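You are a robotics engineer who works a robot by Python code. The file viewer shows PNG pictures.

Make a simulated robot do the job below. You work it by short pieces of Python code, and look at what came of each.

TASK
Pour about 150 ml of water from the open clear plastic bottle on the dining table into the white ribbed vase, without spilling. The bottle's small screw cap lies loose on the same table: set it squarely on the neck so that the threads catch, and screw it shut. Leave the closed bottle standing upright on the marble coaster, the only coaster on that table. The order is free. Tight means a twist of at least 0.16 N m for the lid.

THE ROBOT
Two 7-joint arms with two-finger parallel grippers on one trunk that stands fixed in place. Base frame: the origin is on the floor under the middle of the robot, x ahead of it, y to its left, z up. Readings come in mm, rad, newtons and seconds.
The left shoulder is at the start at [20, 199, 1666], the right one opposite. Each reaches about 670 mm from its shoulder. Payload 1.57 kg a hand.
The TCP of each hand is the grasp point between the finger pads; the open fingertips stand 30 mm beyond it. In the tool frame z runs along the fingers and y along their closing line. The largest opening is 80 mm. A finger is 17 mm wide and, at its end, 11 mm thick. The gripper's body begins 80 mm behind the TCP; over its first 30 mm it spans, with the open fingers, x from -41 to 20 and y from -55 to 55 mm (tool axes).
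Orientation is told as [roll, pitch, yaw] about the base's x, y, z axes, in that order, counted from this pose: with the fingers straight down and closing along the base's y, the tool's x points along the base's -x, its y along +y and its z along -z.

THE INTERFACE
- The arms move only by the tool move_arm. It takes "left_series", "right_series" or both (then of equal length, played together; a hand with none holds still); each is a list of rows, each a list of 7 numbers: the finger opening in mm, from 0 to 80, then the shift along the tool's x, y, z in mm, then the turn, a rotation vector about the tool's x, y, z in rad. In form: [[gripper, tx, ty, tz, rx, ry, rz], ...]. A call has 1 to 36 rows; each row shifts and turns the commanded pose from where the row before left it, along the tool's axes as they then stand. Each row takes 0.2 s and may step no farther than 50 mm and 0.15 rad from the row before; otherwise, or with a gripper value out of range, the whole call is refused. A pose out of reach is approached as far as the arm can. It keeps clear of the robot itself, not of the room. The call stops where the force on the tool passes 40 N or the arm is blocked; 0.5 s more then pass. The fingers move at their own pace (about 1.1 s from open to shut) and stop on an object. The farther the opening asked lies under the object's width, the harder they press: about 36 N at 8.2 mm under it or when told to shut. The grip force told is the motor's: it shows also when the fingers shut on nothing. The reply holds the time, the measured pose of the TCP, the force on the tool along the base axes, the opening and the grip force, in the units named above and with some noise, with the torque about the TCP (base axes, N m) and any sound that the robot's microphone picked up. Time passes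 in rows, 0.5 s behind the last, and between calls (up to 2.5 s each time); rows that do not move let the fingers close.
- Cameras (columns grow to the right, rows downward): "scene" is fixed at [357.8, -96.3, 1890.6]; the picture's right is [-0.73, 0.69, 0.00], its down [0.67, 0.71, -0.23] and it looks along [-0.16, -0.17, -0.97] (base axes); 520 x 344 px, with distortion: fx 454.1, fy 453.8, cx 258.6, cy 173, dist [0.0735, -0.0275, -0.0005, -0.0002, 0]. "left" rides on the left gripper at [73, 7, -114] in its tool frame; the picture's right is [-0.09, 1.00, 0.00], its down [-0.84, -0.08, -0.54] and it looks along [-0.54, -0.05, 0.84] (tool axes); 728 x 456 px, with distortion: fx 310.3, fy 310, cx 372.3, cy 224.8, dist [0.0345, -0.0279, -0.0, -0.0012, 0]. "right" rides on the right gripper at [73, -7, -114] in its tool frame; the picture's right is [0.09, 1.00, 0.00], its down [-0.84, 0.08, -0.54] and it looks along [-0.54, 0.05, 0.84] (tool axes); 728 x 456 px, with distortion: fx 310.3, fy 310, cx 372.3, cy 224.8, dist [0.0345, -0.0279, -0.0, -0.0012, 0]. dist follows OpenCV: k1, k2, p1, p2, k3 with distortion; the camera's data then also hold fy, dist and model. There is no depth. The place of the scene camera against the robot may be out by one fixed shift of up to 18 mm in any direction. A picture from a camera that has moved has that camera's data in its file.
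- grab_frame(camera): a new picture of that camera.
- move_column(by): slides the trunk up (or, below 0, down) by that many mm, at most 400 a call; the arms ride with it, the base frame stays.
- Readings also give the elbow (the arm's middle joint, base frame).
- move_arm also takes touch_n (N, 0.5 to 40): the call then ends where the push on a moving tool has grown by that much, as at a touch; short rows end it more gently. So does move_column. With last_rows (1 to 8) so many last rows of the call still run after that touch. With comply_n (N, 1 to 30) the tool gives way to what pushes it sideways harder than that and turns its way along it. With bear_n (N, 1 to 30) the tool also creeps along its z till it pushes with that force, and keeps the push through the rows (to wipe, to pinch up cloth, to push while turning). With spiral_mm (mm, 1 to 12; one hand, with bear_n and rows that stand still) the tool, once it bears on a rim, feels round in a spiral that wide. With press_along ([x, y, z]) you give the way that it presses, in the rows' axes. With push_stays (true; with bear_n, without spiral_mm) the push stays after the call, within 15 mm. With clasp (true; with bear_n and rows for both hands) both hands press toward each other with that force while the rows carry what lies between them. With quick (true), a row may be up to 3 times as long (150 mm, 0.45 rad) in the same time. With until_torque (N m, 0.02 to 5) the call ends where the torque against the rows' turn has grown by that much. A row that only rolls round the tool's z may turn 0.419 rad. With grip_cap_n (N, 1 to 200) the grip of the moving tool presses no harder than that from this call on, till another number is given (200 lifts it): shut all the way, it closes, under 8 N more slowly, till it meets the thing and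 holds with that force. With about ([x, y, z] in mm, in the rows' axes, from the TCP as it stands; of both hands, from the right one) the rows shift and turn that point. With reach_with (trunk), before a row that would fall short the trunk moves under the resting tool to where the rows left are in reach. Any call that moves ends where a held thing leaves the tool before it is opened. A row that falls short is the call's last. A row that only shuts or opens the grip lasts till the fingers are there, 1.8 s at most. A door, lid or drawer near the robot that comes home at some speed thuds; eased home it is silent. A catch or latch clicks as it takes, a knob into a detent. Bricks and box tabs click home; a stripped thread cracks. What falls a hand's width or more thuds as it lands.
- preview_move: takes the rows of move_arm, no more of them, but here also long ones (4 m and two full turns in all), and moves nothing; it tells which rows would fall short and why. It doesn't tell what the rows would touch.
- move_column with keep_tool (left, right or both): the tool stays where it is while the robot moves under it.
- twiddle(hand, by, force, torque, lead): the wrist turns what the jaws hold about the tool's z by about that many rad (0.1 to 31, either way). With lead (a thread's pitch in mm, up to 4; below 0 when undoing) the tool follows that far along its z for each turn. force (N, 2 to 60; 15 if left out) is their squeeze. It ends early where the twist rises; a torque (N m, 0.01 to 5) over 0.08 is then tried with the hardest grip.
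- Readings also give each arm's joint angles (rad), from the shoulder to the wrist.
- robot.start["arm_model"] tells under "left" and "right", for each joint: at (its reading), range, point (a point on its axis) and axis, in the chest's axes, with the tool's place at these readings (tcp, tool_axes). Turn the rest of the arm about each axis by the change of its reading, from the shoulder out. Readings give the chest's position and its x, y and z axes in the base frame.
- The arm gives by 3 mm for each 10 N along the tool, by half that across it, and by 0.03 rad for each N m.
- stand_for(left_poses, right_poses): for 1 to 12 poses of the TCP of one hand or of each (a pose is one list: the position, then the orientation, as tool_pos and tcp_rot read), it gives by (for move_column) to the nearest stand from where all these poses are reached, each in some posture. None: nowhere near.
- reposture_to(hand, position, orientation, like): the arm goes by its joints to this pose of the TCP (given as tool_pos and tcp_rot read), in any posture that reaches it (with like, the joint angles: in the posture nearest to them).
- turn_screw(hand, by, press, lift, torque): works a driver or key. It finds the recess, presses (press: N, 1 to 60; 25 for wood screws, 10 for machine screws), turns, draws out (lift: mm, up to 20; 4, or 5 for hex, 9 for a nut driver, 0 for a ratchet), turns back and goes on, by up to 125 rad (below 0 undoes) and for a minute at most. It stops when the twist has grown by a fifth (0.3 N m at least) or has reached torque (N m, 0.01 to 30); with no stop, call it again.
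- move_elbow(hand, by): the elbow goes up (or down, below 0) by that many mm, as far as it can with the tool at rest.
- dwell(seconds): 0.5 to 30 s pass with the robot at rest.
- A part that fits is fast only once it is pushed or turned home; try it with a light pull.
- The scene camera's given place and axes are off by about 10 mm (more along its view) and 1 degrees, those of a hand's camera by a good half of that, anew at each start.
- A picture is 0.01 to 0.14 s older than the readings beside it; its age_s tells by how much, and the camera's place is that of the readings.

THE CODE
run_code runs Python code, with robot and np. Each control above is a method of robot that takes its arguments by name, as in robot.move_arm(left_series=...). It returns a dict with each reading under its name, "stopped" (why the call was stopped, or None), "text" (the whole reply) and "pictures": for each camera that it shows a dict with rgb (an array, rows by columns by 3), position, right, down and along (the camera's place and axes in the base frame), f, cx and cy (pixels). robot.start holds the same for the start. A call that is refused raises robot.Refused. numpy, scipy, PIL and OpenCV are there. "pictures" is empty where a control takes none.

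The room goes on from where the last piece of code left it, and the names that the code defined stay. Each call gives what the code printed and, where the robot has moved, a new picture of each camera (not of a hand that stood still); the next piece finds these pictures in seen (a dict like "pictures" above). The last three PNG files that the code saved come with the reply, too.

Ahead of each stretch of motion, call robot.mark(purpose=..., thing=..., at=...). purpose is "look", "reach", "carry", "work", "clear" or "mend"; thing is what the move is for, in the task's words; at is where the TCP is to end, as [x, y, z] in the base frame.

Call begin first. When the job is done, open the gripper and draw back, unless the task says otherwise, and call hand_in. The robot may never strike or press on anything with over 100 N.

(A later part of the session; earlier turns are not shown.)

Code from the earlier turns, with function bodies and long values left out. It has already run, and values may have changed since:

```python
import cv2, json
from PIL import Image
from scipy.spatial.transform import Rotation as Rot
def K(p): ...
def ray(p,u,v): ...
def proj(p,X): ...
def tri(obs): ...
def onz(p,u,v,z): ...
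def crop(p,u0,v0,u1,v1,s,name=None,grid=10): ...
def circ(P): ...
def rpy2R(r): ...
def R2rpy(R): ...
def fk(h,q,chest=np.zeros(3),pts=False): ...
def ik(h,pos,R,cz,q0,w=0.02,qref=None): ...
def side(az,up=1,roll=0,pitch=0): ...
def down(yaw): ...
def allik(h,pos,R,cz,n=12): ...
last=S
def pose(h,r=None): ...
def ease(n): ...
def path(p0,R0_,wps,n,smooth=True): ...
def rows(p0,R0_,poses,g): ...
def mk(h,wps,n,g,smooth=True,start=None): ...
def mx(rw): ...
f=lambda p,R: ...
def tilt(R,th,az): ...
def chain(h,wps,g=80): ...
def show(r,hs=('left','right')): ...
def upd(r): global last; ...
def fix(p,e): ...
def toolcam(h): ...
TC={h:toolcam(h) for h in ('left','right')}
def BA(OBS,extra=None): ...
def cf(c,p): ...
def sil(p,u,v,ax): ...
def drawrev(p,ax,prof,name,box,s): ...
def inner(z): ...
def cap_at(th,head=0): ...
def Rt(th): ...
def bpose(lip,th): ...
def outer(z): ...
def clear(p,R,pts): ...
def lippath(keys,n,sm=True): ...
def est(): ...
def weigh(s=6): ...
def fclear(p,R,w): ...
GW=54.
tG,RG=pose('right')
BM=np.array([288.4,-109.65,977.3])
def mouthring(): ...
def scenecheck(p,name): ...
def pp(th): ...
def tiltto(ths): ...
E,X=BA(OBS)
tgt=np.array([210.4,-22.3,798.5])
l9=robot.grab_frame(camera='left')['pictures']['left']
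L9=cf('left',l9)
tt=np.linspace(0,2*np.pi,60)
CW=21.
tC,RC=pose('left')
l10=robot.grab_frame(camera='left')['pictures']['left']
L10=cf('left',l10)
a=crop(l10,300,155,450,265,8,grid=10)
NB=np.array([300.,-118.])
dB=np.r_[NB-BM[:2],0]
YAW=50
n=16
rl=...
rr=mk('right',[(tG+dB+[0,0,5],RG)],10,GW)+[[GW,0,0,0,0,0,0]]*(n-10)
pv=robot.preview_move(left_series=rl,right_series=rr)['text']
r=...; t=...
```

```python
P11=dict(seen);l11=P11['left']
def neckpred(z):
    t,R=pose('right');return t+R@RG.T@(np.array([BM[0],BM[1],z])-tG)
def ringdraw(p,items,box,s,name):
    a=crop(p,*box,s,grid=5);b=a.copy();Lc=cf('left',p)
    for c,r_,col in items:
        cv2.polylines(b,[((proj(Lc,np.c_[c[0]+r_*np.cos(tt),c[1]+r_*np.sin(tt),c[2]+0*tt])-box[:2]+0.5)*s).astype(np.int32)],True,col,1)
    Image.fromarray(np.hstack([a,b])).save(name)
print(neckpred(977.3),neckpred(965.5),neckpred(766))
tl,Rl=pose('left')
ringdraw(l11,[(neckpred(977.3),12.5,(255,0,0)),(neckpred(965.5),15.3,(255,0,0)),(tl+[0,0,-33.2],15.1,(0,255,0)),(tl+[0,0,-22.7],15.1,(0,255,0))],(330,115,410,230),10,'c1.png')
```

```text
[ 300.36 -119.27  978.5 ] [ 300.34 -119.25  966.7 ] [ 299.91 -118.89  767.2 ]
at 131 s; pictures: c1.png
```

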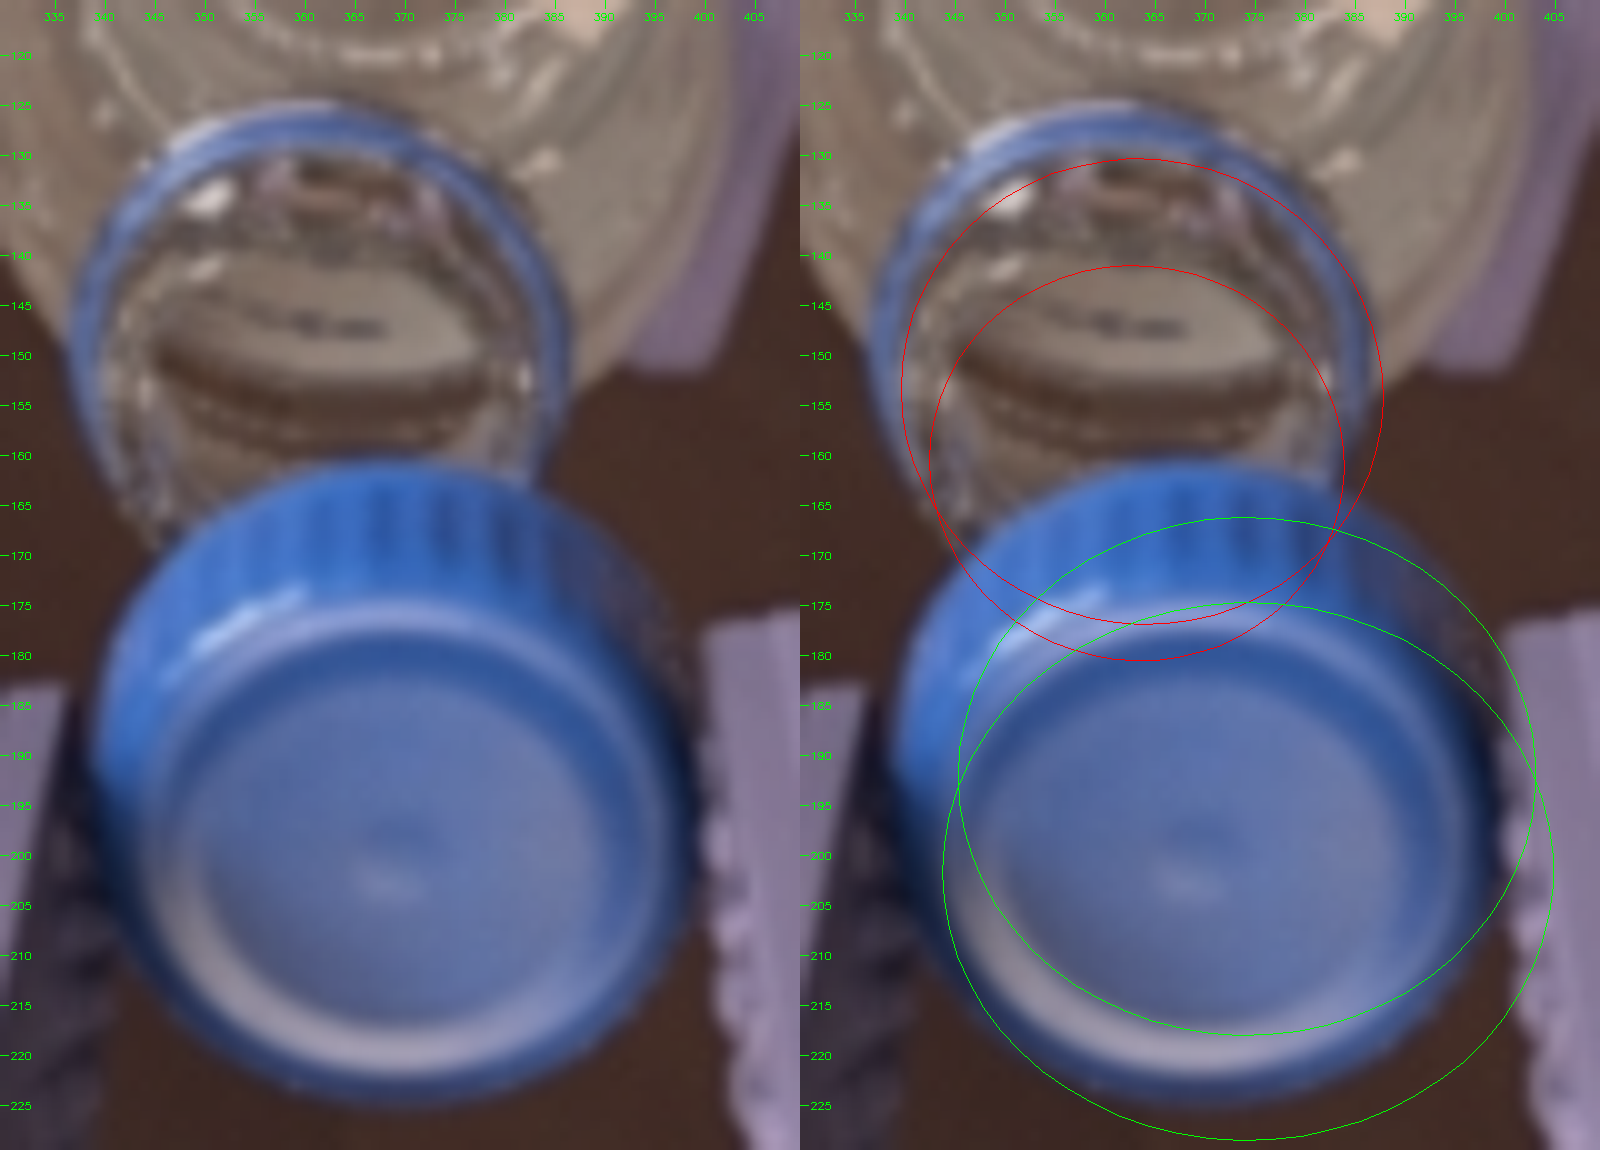

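```python
TL=fix(TC['left'],E['left'])
def attool(u,v,z):
    o,d=ray(TL,u,v);return o+d*(z-o[2])/d[2]
capT=attool(369.5,200.5,21.1);print('cap top in tool',capT)
print('cap bottom near edge',attool(369,160.5,33.2),'sides',attool(339.2,192,28),attool(399.6,192,28))
zr=tl[2]-966.2
pts=[(336.5,150),(338,142),(342,135.3),(349,130),(361,127.8),(373,130.5),(381,136.5),(385.3,143),(386.7,151),(385.3,158),(338.3,159)]
Pn=np.array([attool(u,v,zr+1) for u,v in pts]);cN,rN=circ(Pn);print('ring in tool',cN,rN,zr)
print('kinematic',Rl.T@(neckpred(965.5)-tl))
print(l11['position'],tl,Rl.T@(l11['position']-tl))
for i in range(3):
    g_=robot.grab_frame(camera='left');print(g_['pictures']['left']['position'],g_.get('left_tool_pos'))
```

```text
cap top in tool [ 1.6   0.13 21.1 ]
cap bottom near edge [17.26  1.49 33.2 ] sides [  4.27 -14.96  28.  ] [ 1.16 15.26 28.  ]
ring in tool [ 5.28 -5.04] 15.90194538212478 78.5
kinematic [ 4.97 -6.06 78.02]
[ 248.2 -164.5 1159. ] [ 299.2 -111.3 1044.7] [  74.1     5.01 -113.93]
[ 248.2 -164.5 1159. ] None
[ 248.2 -164.5 1159. ] None
[ 248.2 -164.5 1159. ] None
at 131 s; pictures: none, as the robot has not moved
```

```python
tg=tl+Rl@np.array([3.8,-5.4,0]);tg[2]=1017.5;print(tg)
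robot.mark(purpose='carry',thing='small screw cap, onto the bottle neck',at=[float(tg[0]),float(tg[1]),1005.])
r=upd(robot.move_arm(left_series=mk('left',[(tg+[0,0,8],down(YAW)),(tg,down(YAW))],6,CW)));show(r)
r=upd(robot.dwell(seconds=0.5));show(r)
l12=robot.grab_frame(camera='left')['pictures']['left']
def tooldraw(p,items,box,s,name):
    a=crop(p,*box,s,grid=5);b=a.copy()
    for c,r_,col in items:
        cv2.polylines(b,[((proj(TL,np.c_[c[0]+r_*np.cos(tt),c[1]+r_*np.sin(tt),c[2]+0*tt])-box[:2]+0.5)*s).astype(np.int32)],True,col,1)
    Image.fromarray(np.hstack([a,b])).save(name)
tl,Rl=pose('left');print('kin',Rl.T@(neckpred(965.5)-tl))
tooldraw(l12,[([1.6,0.1,tl[2]-965.2],15.9,(255,0,0)),([1.6,0.1,33.2],15.3,(0,255,0))],(330,130,410,230),10,'c1.png')
```

```text
[ 300.9  -117.68 1017.5 ]
t 132.8 stopped None
left [300.6, -118.6, 1016.3] [-0.002, 0.002, 0.872] F [0.6, 0.1, -0.8] T [0.0, 0.01, 0.02] w 30.5 g 34.7 q [1.131, -0.379, -1.424, 0.923, 1.061, -1.56, 2.147]
right [298.1, -120.4, 858.0] [0.022, -1.304, 0.507] F [0.5, 0.9, -1.0] T [0.02, -0.05, 0.01] w 63.1 g 33.3 q [-0.017, 0.464, -0.977, 1.0, 0.665, 0.679, -0.152]
t 133.3 stopped None
left [300.5, -118.8, 1016.5] [-0.001, 0.004, 0.872] F [-1.3, -0.7, 0.3] T [0.01, 0.01, -0.04] w 30.5 g 34.8 q [1.131, -0.379, -1.422, 0.922, 1.061, -1.56, 2.145]
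right [298.1, -120.4, 858.0] [0.019, -1.304, 0.51] F [-0.6, 0.7, -0.1] T [-0.02, -0.04, -0.01] w 63.1 g 32.6 q [-0.017, 0.463, -0.977, 0.997, 0.663, 0.681, -0.152]
kin [ 0.39 -0.22 49.8 ]
at 133 s; pictures: scene, left, c1.png
```

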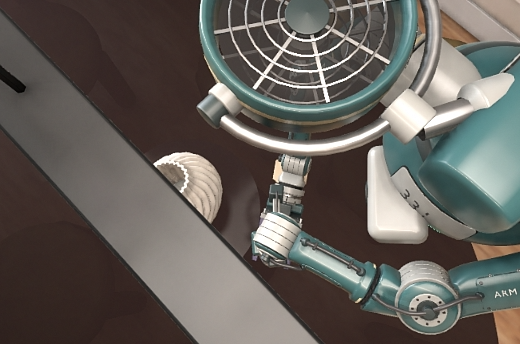

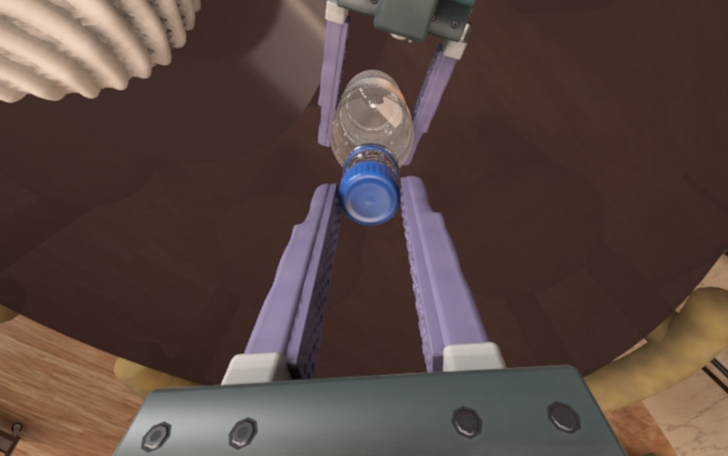

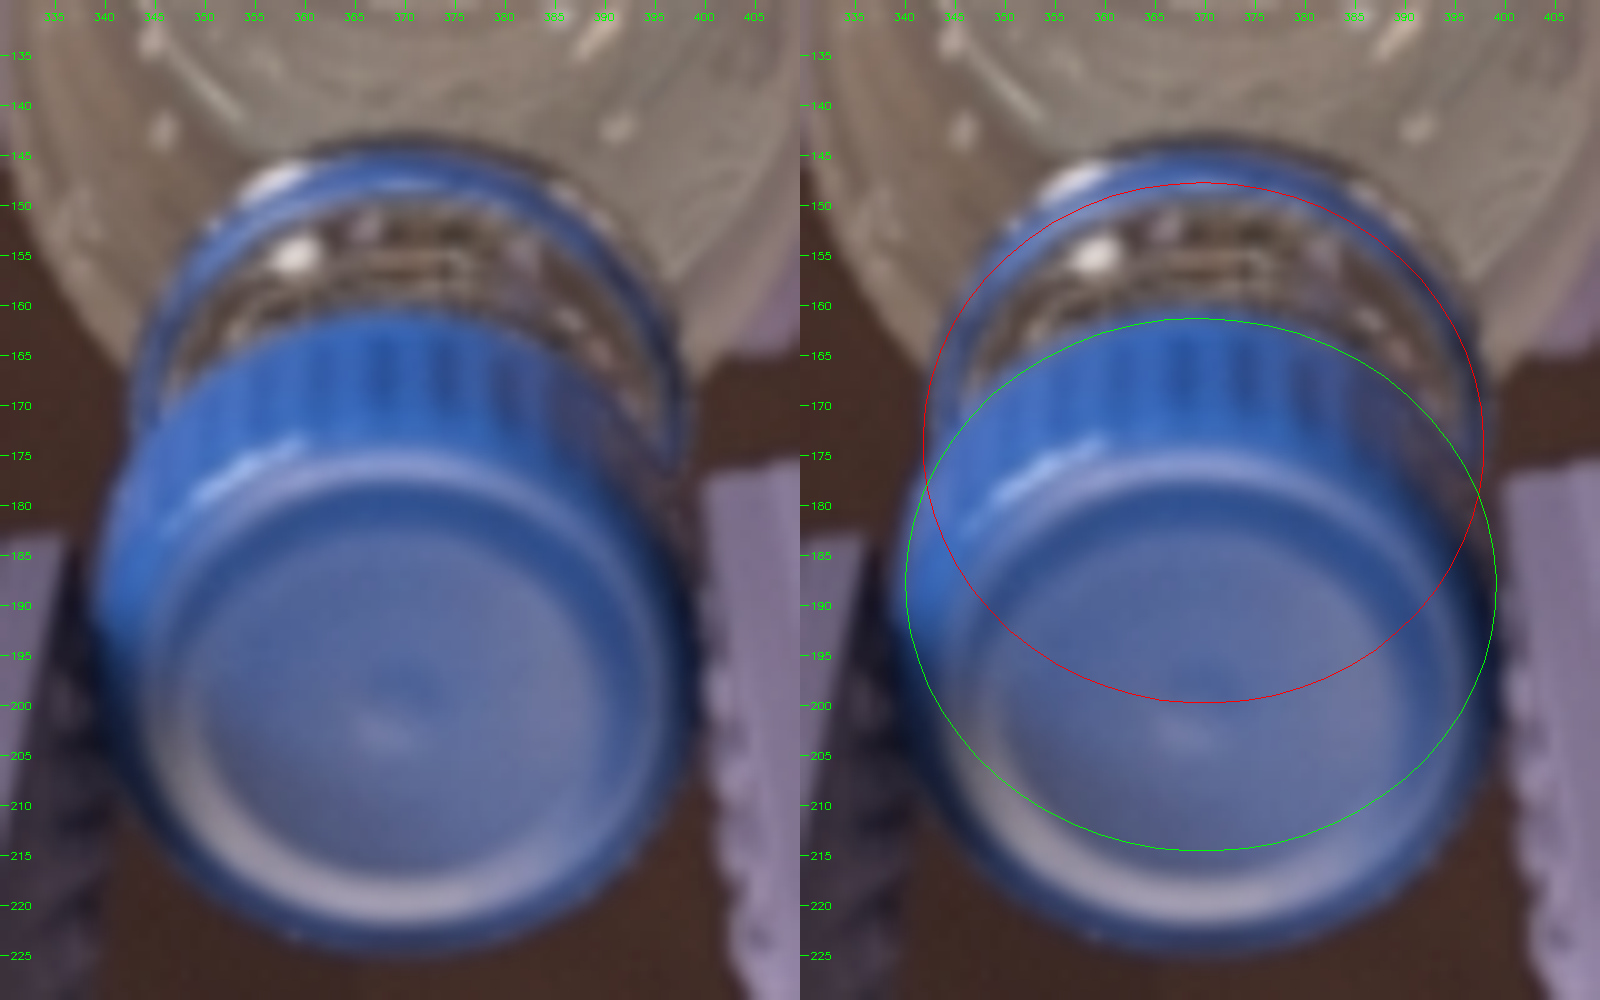

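```python
rl=[[CW,0,0.3,2,0,0,0]]+[[CW,0,0,1.5,0,0,0]]*10
r=upd(robot.move_arm(left_series=rl,touch_n=3));show(r)
r=upd(robot.dwell(seconds=1));show(r);print(r['left_mean force'],r['right_mean force'])
l13=robot.grab_frame(camera='left')['pictures']['left']
tl,Rl=pose('left');print('kin',Rl.T@(neckpred(965.5)-tl),'cap bottom',tl[2]-33.2,'mouth',neckpred(977.3)[2])
tooldraw(l13,[([1.6,0.1,tl[2]-965.2],15.9,(255,0,0)),([1.6,0.1,33.2],15.3,(0,255,0))],(330,130,410,230),10,'c1.png')
```

```text
t 134.9 stopped stopped in row 5 (left hand): the force on the tool changed by as much as was asked; the commanded pose now lies on the row's line, as far along as the tool got
left [300.5, -116.6, 1012.1] [-0.001, 0.004, 0.872] F [-0.5, -0.9, 0.4] T [0.02, 0.0, -0.02] w 30.5 g 34.5 q [1.119, -0.38, -1.426, 0.909, 1.052, -1.548, 2.136]
right [298.1, -120.3, 858.0] [0.016, -1.305, 0.515] F [0.9, 0.2, -0.4] T [-0.06, -0.05, 0.04] w 63.1 g 33.0 q [-0.017, 0.463, -0.979, 0.995, 0.663, 0.681, -0.152]
t 135.9 stopped None
left [300.5, -116.7, 1012.1] [-0.001, 0.004, 0.872] F [-0.1, 0.6, 0.1] T [-0.02, 0.03, 0.04] w 30.5 g 34.5 q [1.121, -0.38, -1.428, 0.909, 1.052, -1.548, 2.136]
right [298.2, -120.3, 858.0] [0.017, -1.302, 0.512] F [-0.1, -0.2, -0.7] T [-0.03, -0.04, 0.01] w 63.1 g 33.0 q [-0.016, 0.463, -0.979, 0.993, 0.663, 0.682, -0.15]
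[0.1, -0.14, 0.04] [0.08, 0.02, -0.51]
kin [ 1.65 -1.61 45.42] cap bottom 978.9 mouth 978.4923530126426
at 136 s; pictures: scene, left, c1.png
```

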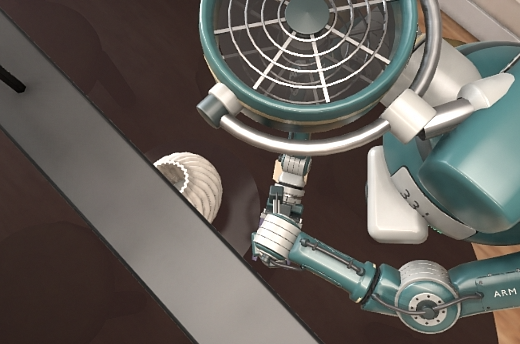

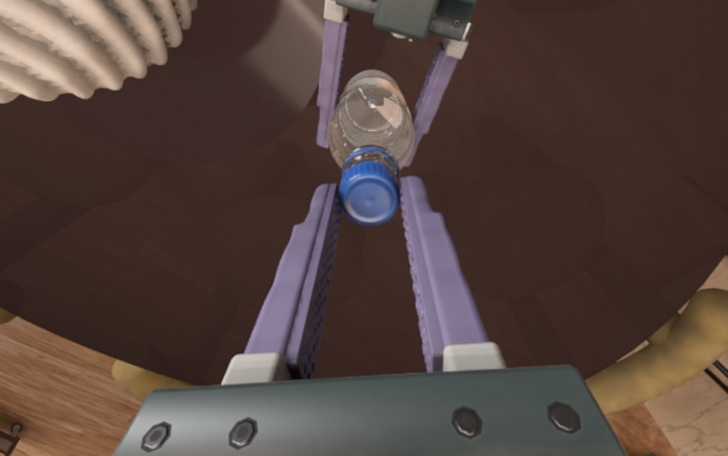

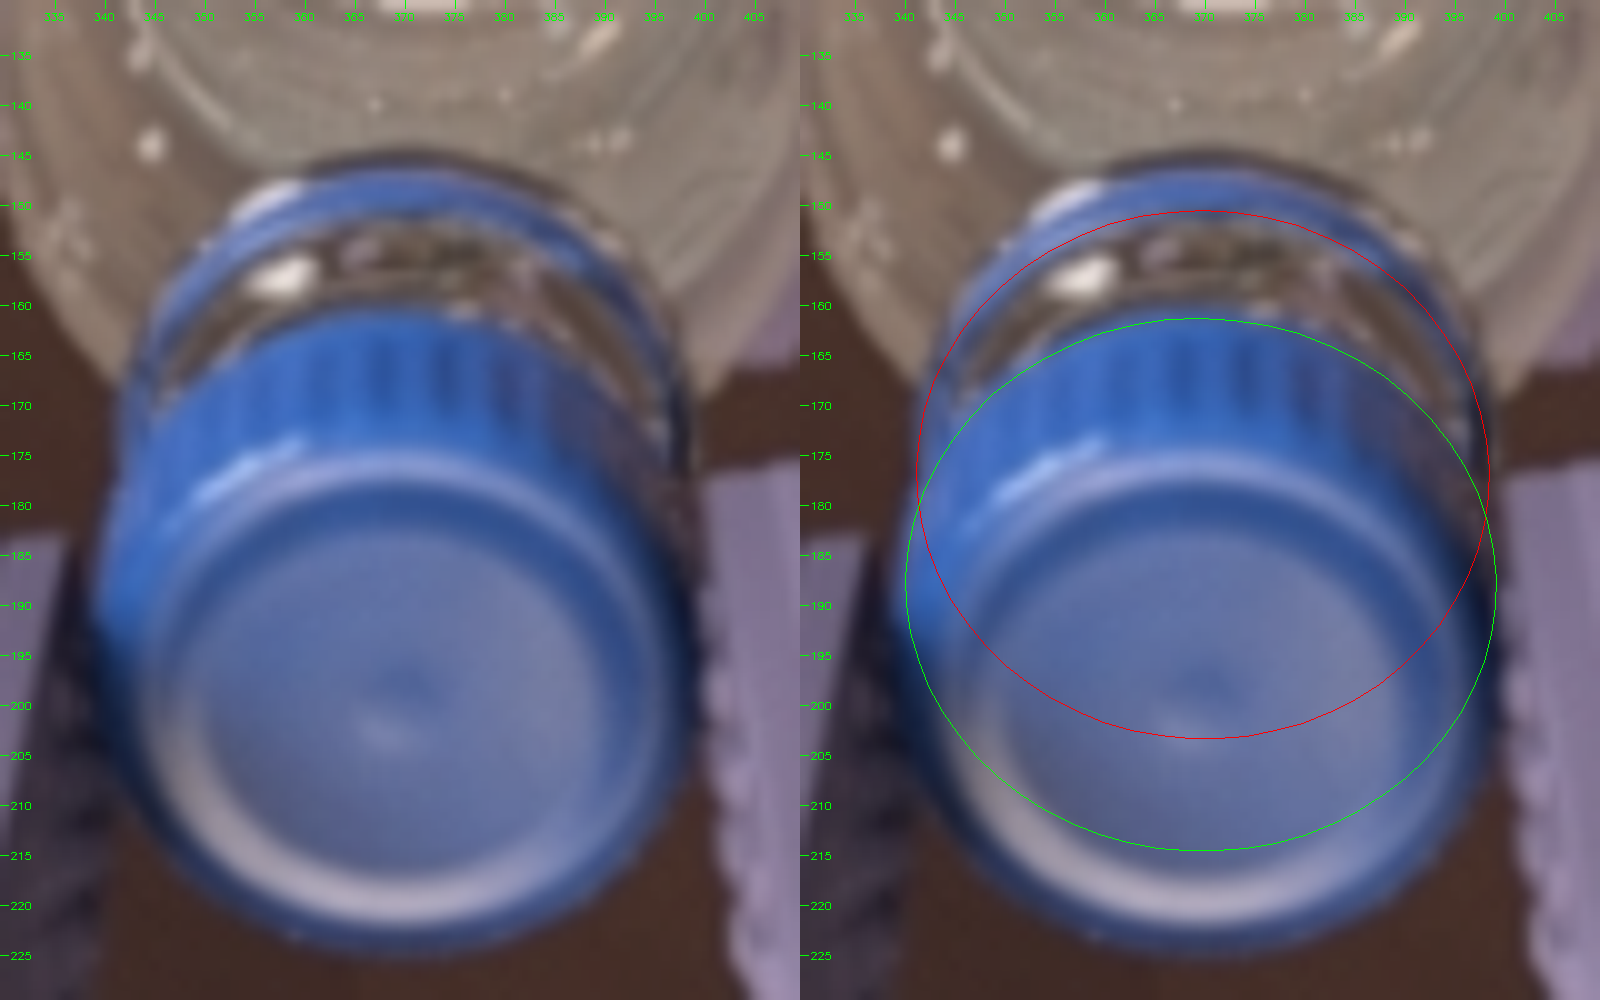

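```python
robot.mark(purpose='work',thing='small screw cap, set on the bottle neck',at=[300.5,-118.,1006.])
r=upd(robot.move_arm(left_series=[[CW,0,0,0,0,0,0]]*5,bear_n=5,spiral_mm=2.5));print(r['text'])
l14=robot.grab_frame(camera='left')['pictures']['left']
tl,Rl=pose('left');print('kin',Rl.T@(neckpred(965.5)-tl),'cap bottom',tl[2]-33.2,'mouth',neckpred(977.3)[2])
tooldraw(l14,[([1.6,0.1,tl[2]-965.2],15.9,(255,0,0)),([1.6,0.1,33.2],15.3,(0,255,0))],(330,130,410,230),10,'c1.png')
```

```text
t: 141.1
left_tool_pos: [299.2, -117.8, 1005.3]
left_tcp_rot: [-0.004, 0.004, 0.872]
left_wrist_force: [0.6, -0.9, 1.3]
left_mean force: [-0.01, -0.26, 4.37]
left_wrist_torque: [-0.01, 0.01, 0.01]
left_width: 30.5
left_grip_force: 34.4
left_joint angles: [1.1, -0.377, -1.431, 0.913, 1.035, -1.536, 2.138]
left_elbow: [210.1, 89.0, 1236.4]
right_tool_pos: [298.1, -120.1, 858.0]
right_tcp_rot: [0.003, -1.304, 0.526]
right_wrist_force: [-0.1, 0.9, 0.9]
right_mean force: [-0.63, 0.6, -0.91]
right_wrist_torque: [-0.04, -0.02, 0.04]
right_width: 63.1
right_grip_force: 33.3
right_joint angles: [-0.017, 0.461, -0.977, 0.993, 0.661, 0.682, -0.155]
right_elbow: [31.4, -287.3, 1104.7]
left joints allow a turn about the tool's z of: [5.236, -0.873]
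the left tool went since the first touch: [-2.0, -0.1, -6.4]
trunk travel left (down, up): [-704.0, 536.0]
chest position: [-0.9, 1.0, 1329.4]
chest axes: [[1.0, 0.0, 0.0], [0.0, 1.0, 0.0], [0.0, 0.0, 1.0]]
stopped in row 5 (left hand): it sank and bears again, or is held from two sides; the commanded pose is now the measured one
kin [-0.02 -1.13 38.61] cap bottom 972.0999999999999 mouth 978.4974348172982
at 141 s; pictures: scene, left, c1.png
```

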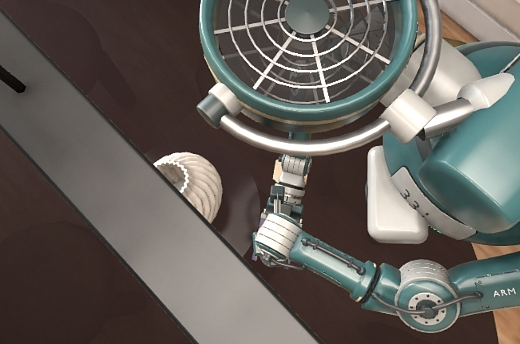

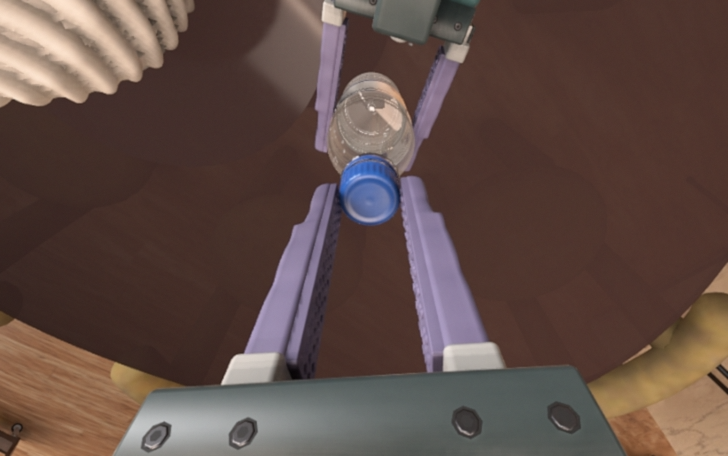

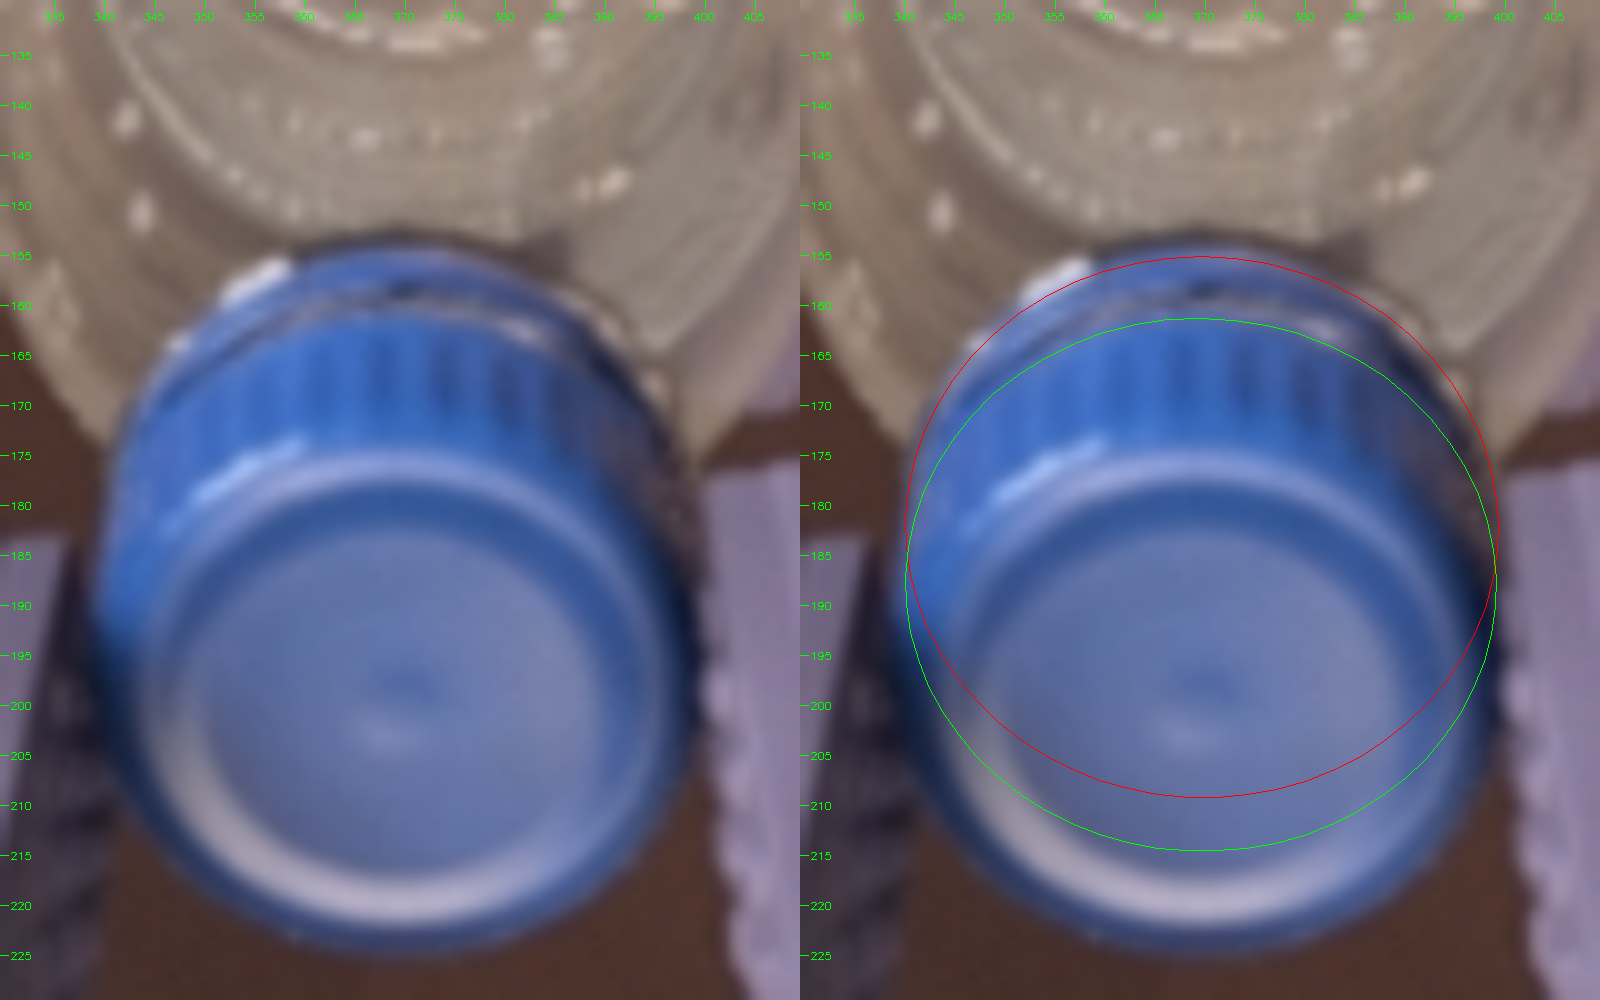

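```python
def turnrows(g,dths,c=(1.0,0,0),lead=3.0):
    c=np.array(c,float);out=[]
    for d in dths:
        s=c-Rot.from_rotvec([0,0,d]).apply(c);out.append([g,float(s[0]),float(s[1]),float(lead*d/2/np.pi),0,0,float(d)])
    return out
rl=turnrows(CW,[0.1,0.15]+[0.2]*23+[0.1])
pv=robot.preview_move(left_series=rl)['text'];print(pv)
if 'every row' in pv:
    robot.mark(purpose='work',thing='small screw cap, screwed shut',at=[299.5,-118.,1002.])
    r=upd(robot.move_arm(left_series=rl,bear_n=4,until_torque=0.14));print(r['text'])
    l15=robot.grab_frame(camera='left')['pictures']['left']
    tl,Rl=pose('left');print('kin',Rl.T@(neckpred(965.5)-tl),'cap bottom',tl[2]-33.2,'mouth',neckpred(977.3)[2])
    tooldraw(l15,[([1.6,0.1,33.2],15.3,(0,255,0))],(330,130,410,230),10,'c1.png')
```

```text
every row is in reach
t: 146.6
left_tool_pos: [297.2, -118.5, 1001.9]
left_tcp_rot: [0.005, 0.001, 2.68]
left_wrist_force: [0.3, -0.9, 0.2]
left_wrist_torque: [0.01, 0.0, -0.19]
left_width: 30.5
left_grip_force: 34.0
left_joint angles: [1.211, -0.374, -1.63, 0.913, 1.262, -1.422, -2.285]
left_elbow: [217.4, 87.4, 1249.2]
right_tool_pos: [298.0, -119.7, 858.0]
right_tcp_rot: [0.005, -1.303, 0.53]
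right_wrist_force: [0.7, -0.1, -0.2]
right_wrist_torque: [-0.01, 0.04, 0.21]
right_width: 63.1
right_grip_force: 33.1
right_joint angles: [-0.016, 0.463, -0.979, 0.995, 0.66, 0.681, -0.152]
right_elbow: [31.9, -283.6, 1105.8]
left joints allow a turn about the tool's z of: [0.698, -2.094]
trunk travel left (down, up): [-704.0, 536.0]
chest position: [-0.9, 1.0, 1329.4]
chest axes: [[1.0, 0.0, 0.0], [0.0, 1.0, 0.0001], [0.0, -0.0001, 1.0]]
stopped in row 25 (left hand): the torque grew by the amount asked; the commanded pose is now the measured one
kin [ 2.48 -1.65 35.2 ] cap bottom 968.6999999999999 mouth 978.4950419724189
at 147 s; pictures: scene, left, c1.png
```

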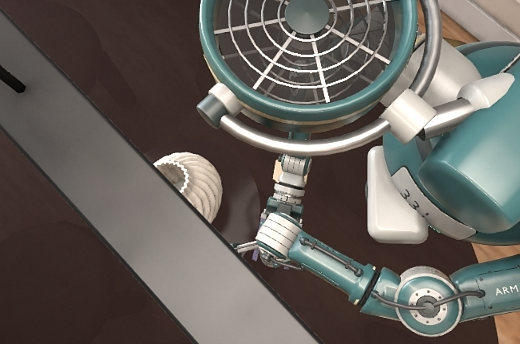

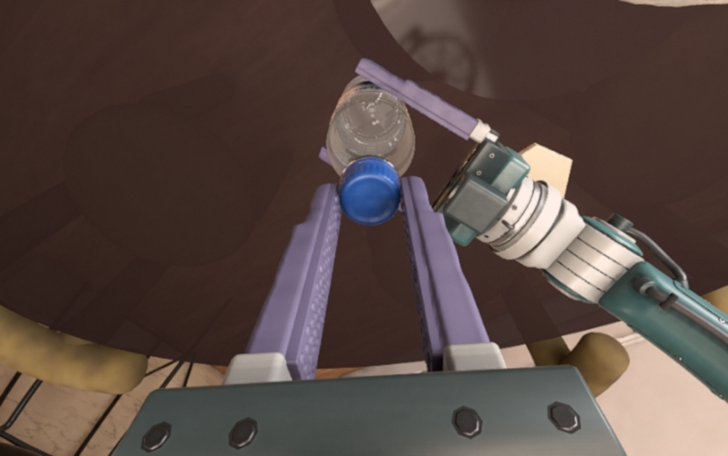

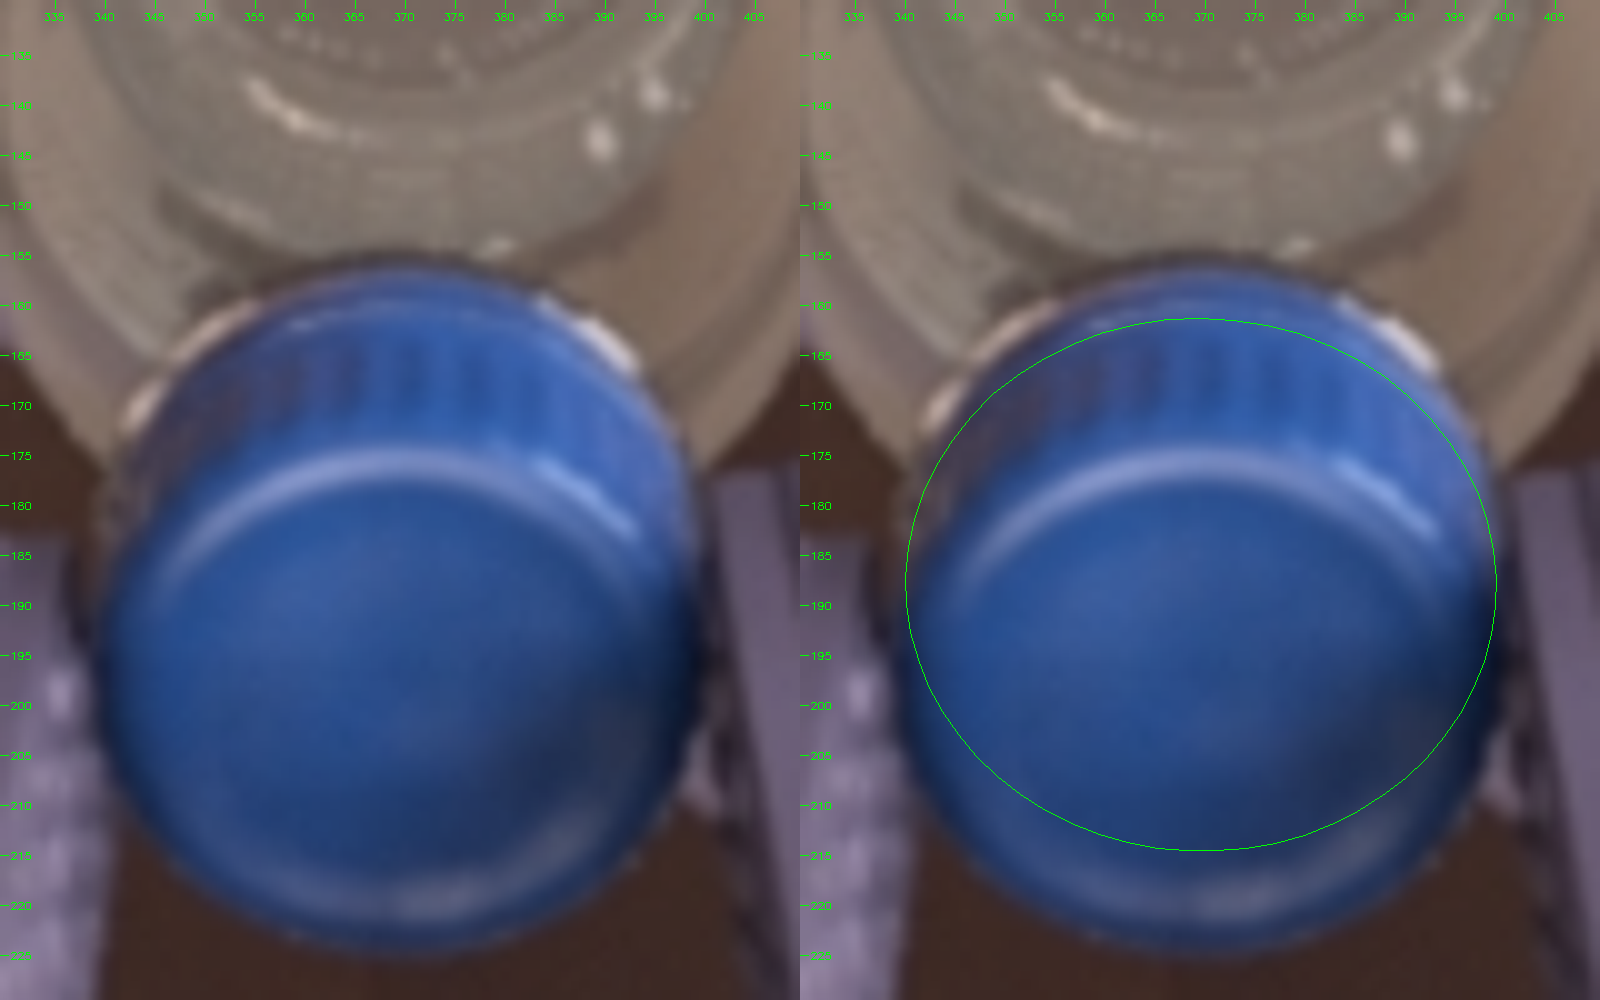

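```python
def twist(n=4):
    v=[]
    for i in range(n):
        r=upd(robot.dwell(seconds=0.5));v.append([-r['left_wrist_torque'][2],r['right_wrist_torque'][2]])
    return np.array(v)
v=twist(5);print(v.T,v.mean().round(3));show(last)
r15=robot.grab_frame(camera='right')['pictures']['right']
Image.fromarray(np.hstack([crop(p,280,120,500,420,3) for p in (P11['right'],r15)])).save('c1.png')
```

```text
[[0.19 0.19 0.22 0.19 0.2 ]
 [0.18 0.18 0.18 0.2  0.23]] 0.196
t 149.1 stopped None
left [297.1, -118.6, 1002.0] [0.006, 0.003, 2.692] F [-0.8, 0.1, -0.8] T [0.01, -0.01, -0.2] w 30.5 g 34.9 q [1.211, -0.374, -1.63, 0.913, 1.26, -1.422, -2.271]
right [297.9, -119.7, 858.0] [0.003, -1.303, 0.53] F [-0.6, 0.3, -1.6] T [-0.05, 0.0, 0.23] w 63.1 g 33.2 q [-0.017, 0.461, -0.979, 0.995, 0.661, 0.681, -0.154]
at 149 s; pictures: scene, c1.png
```

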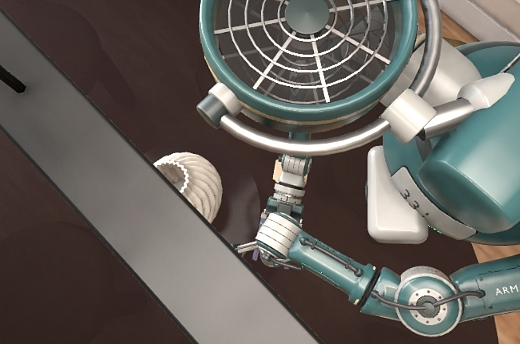

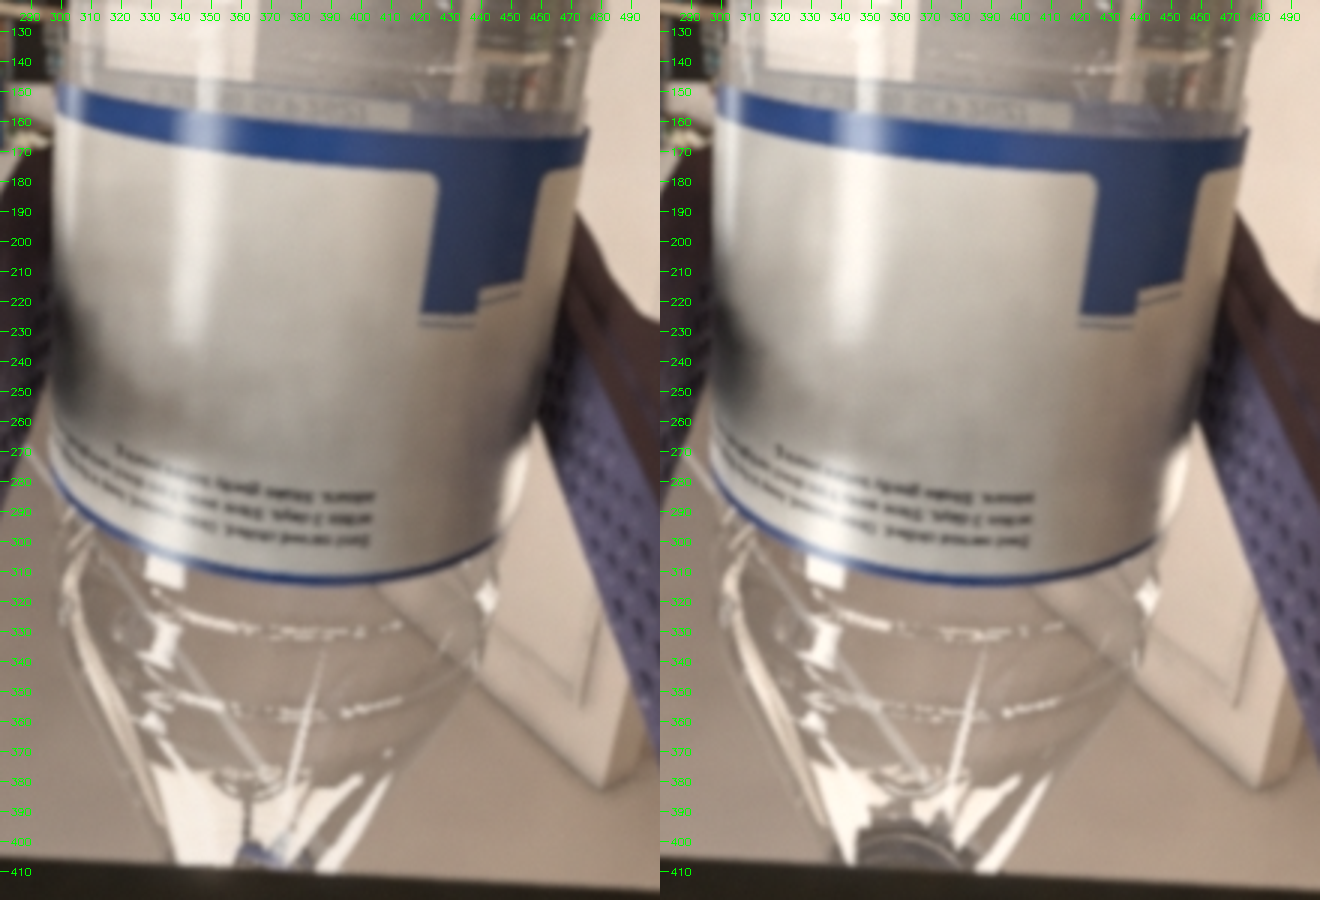

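```python
r=upd(robot.move_arm(left_series=turnrows(CW,[0.025]*4),until_torque=0.12));show(r);print(r['text'][-250:])
v=twist(4);print(v.T,v.mean().round(3));show(last)
```

```text
t 150.1 stopped stopped in row 3 (left hand): the torque grew by the amount asked; the commanded pose is now the measured one
left [297.0, -118.7, 1001.9] [0.005, 0.001, 2.672] F [0.0, 0.6, 0.0] T [0.02, -0.01, -0.11] w 30.5 g 34.3 q [1.21, -0.374, -1.63, 0.915, 1.258, -1.422, -2.292]
right [297.9, -119.8, 858.0] [0.005, -1.304, 0.521] F [0.4, 0.3, -1.0] T [0.01, -0.02, 0.12] w 63.1 g 32.9 q [-0.021, 0.457, -0.972, 0.997, 0.665, 0.681, -0.162]
 travel left (down, up): [-704.0, 536.0]
chest position: [-0.9, 1.0, 1329.5]
chest axes: [[1.0, 0.0, 0.0], [0.0, 1.0, 0.0], [0.0, 0.0, 1.0]]
stopped in row 3 (left hand): the torque grew by the amount asked; the commanded pose is now the measured one
[[0.09 0.12 0.13 0.11]
 [0.08 0.09 0.11 0.11]] 0.105
t 152.1 stopped None
left [297.0, -118.7, 1001.9] [0.005, 0.001, 2.672] F [0.2, 0.3, -0.1] T [0.0, 0.0, -0.11] w 30.5 g 35.2 q [1.21, -0.374, -1.63, 0.913, 1.26, -1.422, -2.292]
right [297.9, -119.8, 858.0] [0.005, -1.304, 0.521] F [-0.5, -0.1, -0.8] T [0.04, 0.02, 0.11] w 63.1 g 32.8 q [-0.021, 0.457, -0.972, 0.997, 0.665, 0.681, -0.162]
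at 152 s; pictures: scene
```

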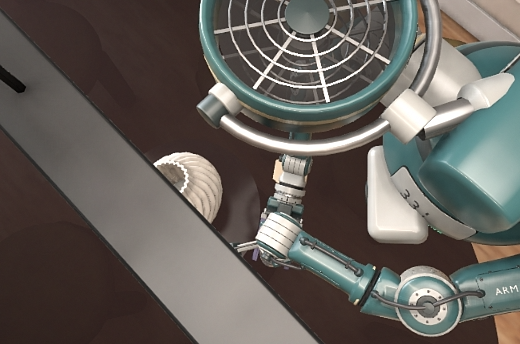

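```python
tl,Rl=pose('left');t,R=pose('right')
CT=np.array([118.9-2.0,-232.8-1.15,tG[2]+8.5])
robot.mark(purpose='clear',thing='small screw cap',at=[295.,10.,1060.])
r=upd(robot.move_arm(left_series=[[50,0,0,0,0,0,0]]));show(r,['left'])
tl,Rl=pose('left');t,R=pose('right')
Rout=Rot.from_rotvec([0,0,0.3]).as_matrix()@Rl
rl=mk('left',[(tl+[0,0,30],Rl),(tl+[0,35,52],Rl),([295,10,1060],Rout)],11,50)
rr=mk('right',[(t+[0,0,16],RG),(t+[-25,-6,31],RG),([200,-165,890],RG),(CT+[8,6,18],RG),(CT+[0,0,7],RG)],17,GW)
rr=[[GW,0,0,0,0,0,0]]*6+rr;rl=rl+[[50,0,0,0,0,0,0]]*(len(rr)-len(rl))
pv=robot.preview_move(left_series=rl,right_series=rr)['text'];print(mx(rl),mx(rr),pv)
if 'every row' in pv and r['left_width']>45:
    robot.mark(purpose='carry',thing='closed bottle, to the marble coaster',at=[float(x) for x in CT])
    r=upd(robot.move_arm(left_series=rl,right_series=rr));print(r['text']);print(weigh(3))
```

```text
t 153.1 stopped None
left [297.0, -118.7, 1001.9] [0.005, 0.001, 2.672] F [-0.1, -0.2, 0.0] T [-0.01, -0.01, -0.04] w 49.5 g 0.2 q [1.21, -0.374, -1.63, 0.915, 1.258, -1.422, -2.292]
(np.float64(22.6), np.float64(0.066)) (np.float64(20.0), np.float64(0.003)) every row is in reach
t: 158.2
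left_tool_pos: [294.1, 10.5, 1060.6]
left_tcp_rot: [0.003, -0.003, 2.974]
left_wrist_force: [0.0, 0.6, -0.7]
left_wrist_torque: [0.02, 0.0, 0.0]
left_width: 49.5
left_grip_force: 0.0
left_joint angles: [1.307, 0.234, -1.511, 1.731, 1.318, -1.604, -1.824]
left_elbow: [254.1, 227.0, 1268.0]
right_tool_pos: [116.2, -234.0, 871.8]
right_tcp_rot: [0.014, -1.31, 0.517]
right_wrist_force: [0.0, -0.6, -1.9]
right_wrist_torque: [0.01, -0.01, 0.01]
right_width: 63.1
right_grip_force: 33.3
right_joint angles: [-0.469, 0.7, -0.923, 0.935, 0.585, 1.222, -0.075]
right_elbow: [-55.1, -338.1, 1148.2]
left joints allow a turn about the tool's z of: [1.222, -4.887]
right joints allow a turn about the tool's z of: [3.142, -3.491]
trunk travel left (down, up): [-704.0, 536.0]
chest position: [-0.3, 0.2, 1329.6]
chest axes: [[1.0, 0.0, 0.0], [0.0, 1.0, 0.0001], [0.0, -0.0001, 1.0]]
[0.02, 0.01, -2.2]
at 161 s; pictures: scene, right, left
```

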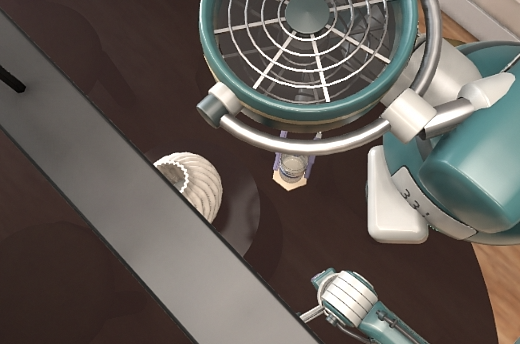

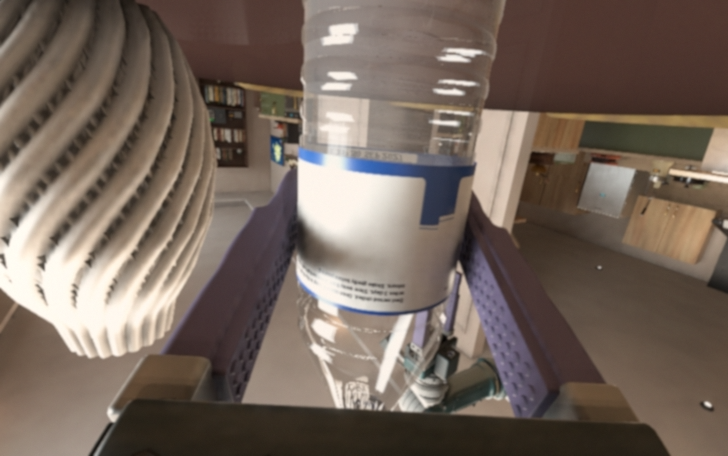

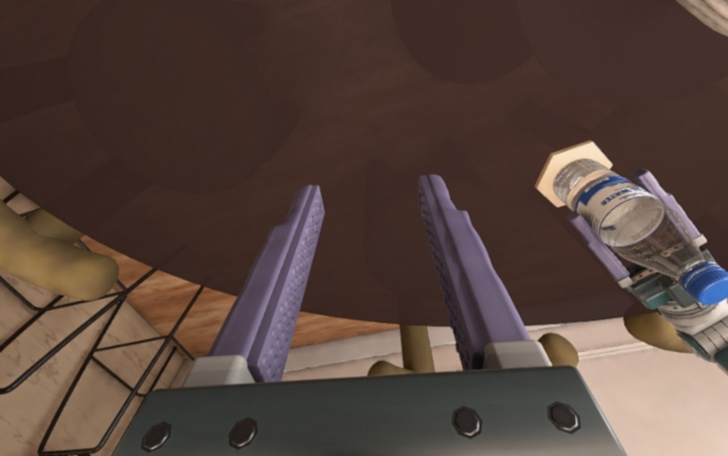

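```python
P16=dict(seen);l16=P16['left'];L16=cf('left',l16)
box=(520,125,728,320);s=5;a=crop(l16,*box,s);b=a.copy()
c0=np.array([118.9,-232.8,774]);hexa=np.array([X[k] for k in ('cC','cA','cB')]);hexa=np.vstack([hexa,2*c0-hexa]);hexa[:,2]=774
cv2.polylines(b,[((proj(L16,hexa)-box[:2]+0.5)*s).astype(np.int32)],True,(0,255,0),1)
for z,r_ in ((769,30),(828,32.3),(877,32.3),(965.5,15.8),(979,15)):
    c=neckpred(z);cv2.polylines(b,[((proj(L16,np.c_[c[0]+r_*np.cos(tt),c[1]+r_*np.sin(tt),c[2]+0*tt])-box[:2]+0.5)*s).astype(np.int32)],True,(255,0,0),1)
Image.fromarray(np.hstack([a,b])).save('c1.png');print(neckpred(765.5),neckpred(977))
```

```text
[ 118.25 -232.74  780.51] [ 117.44 -233.46  992.01]
at 161 s; pictures: none, as the robot has not moved
```

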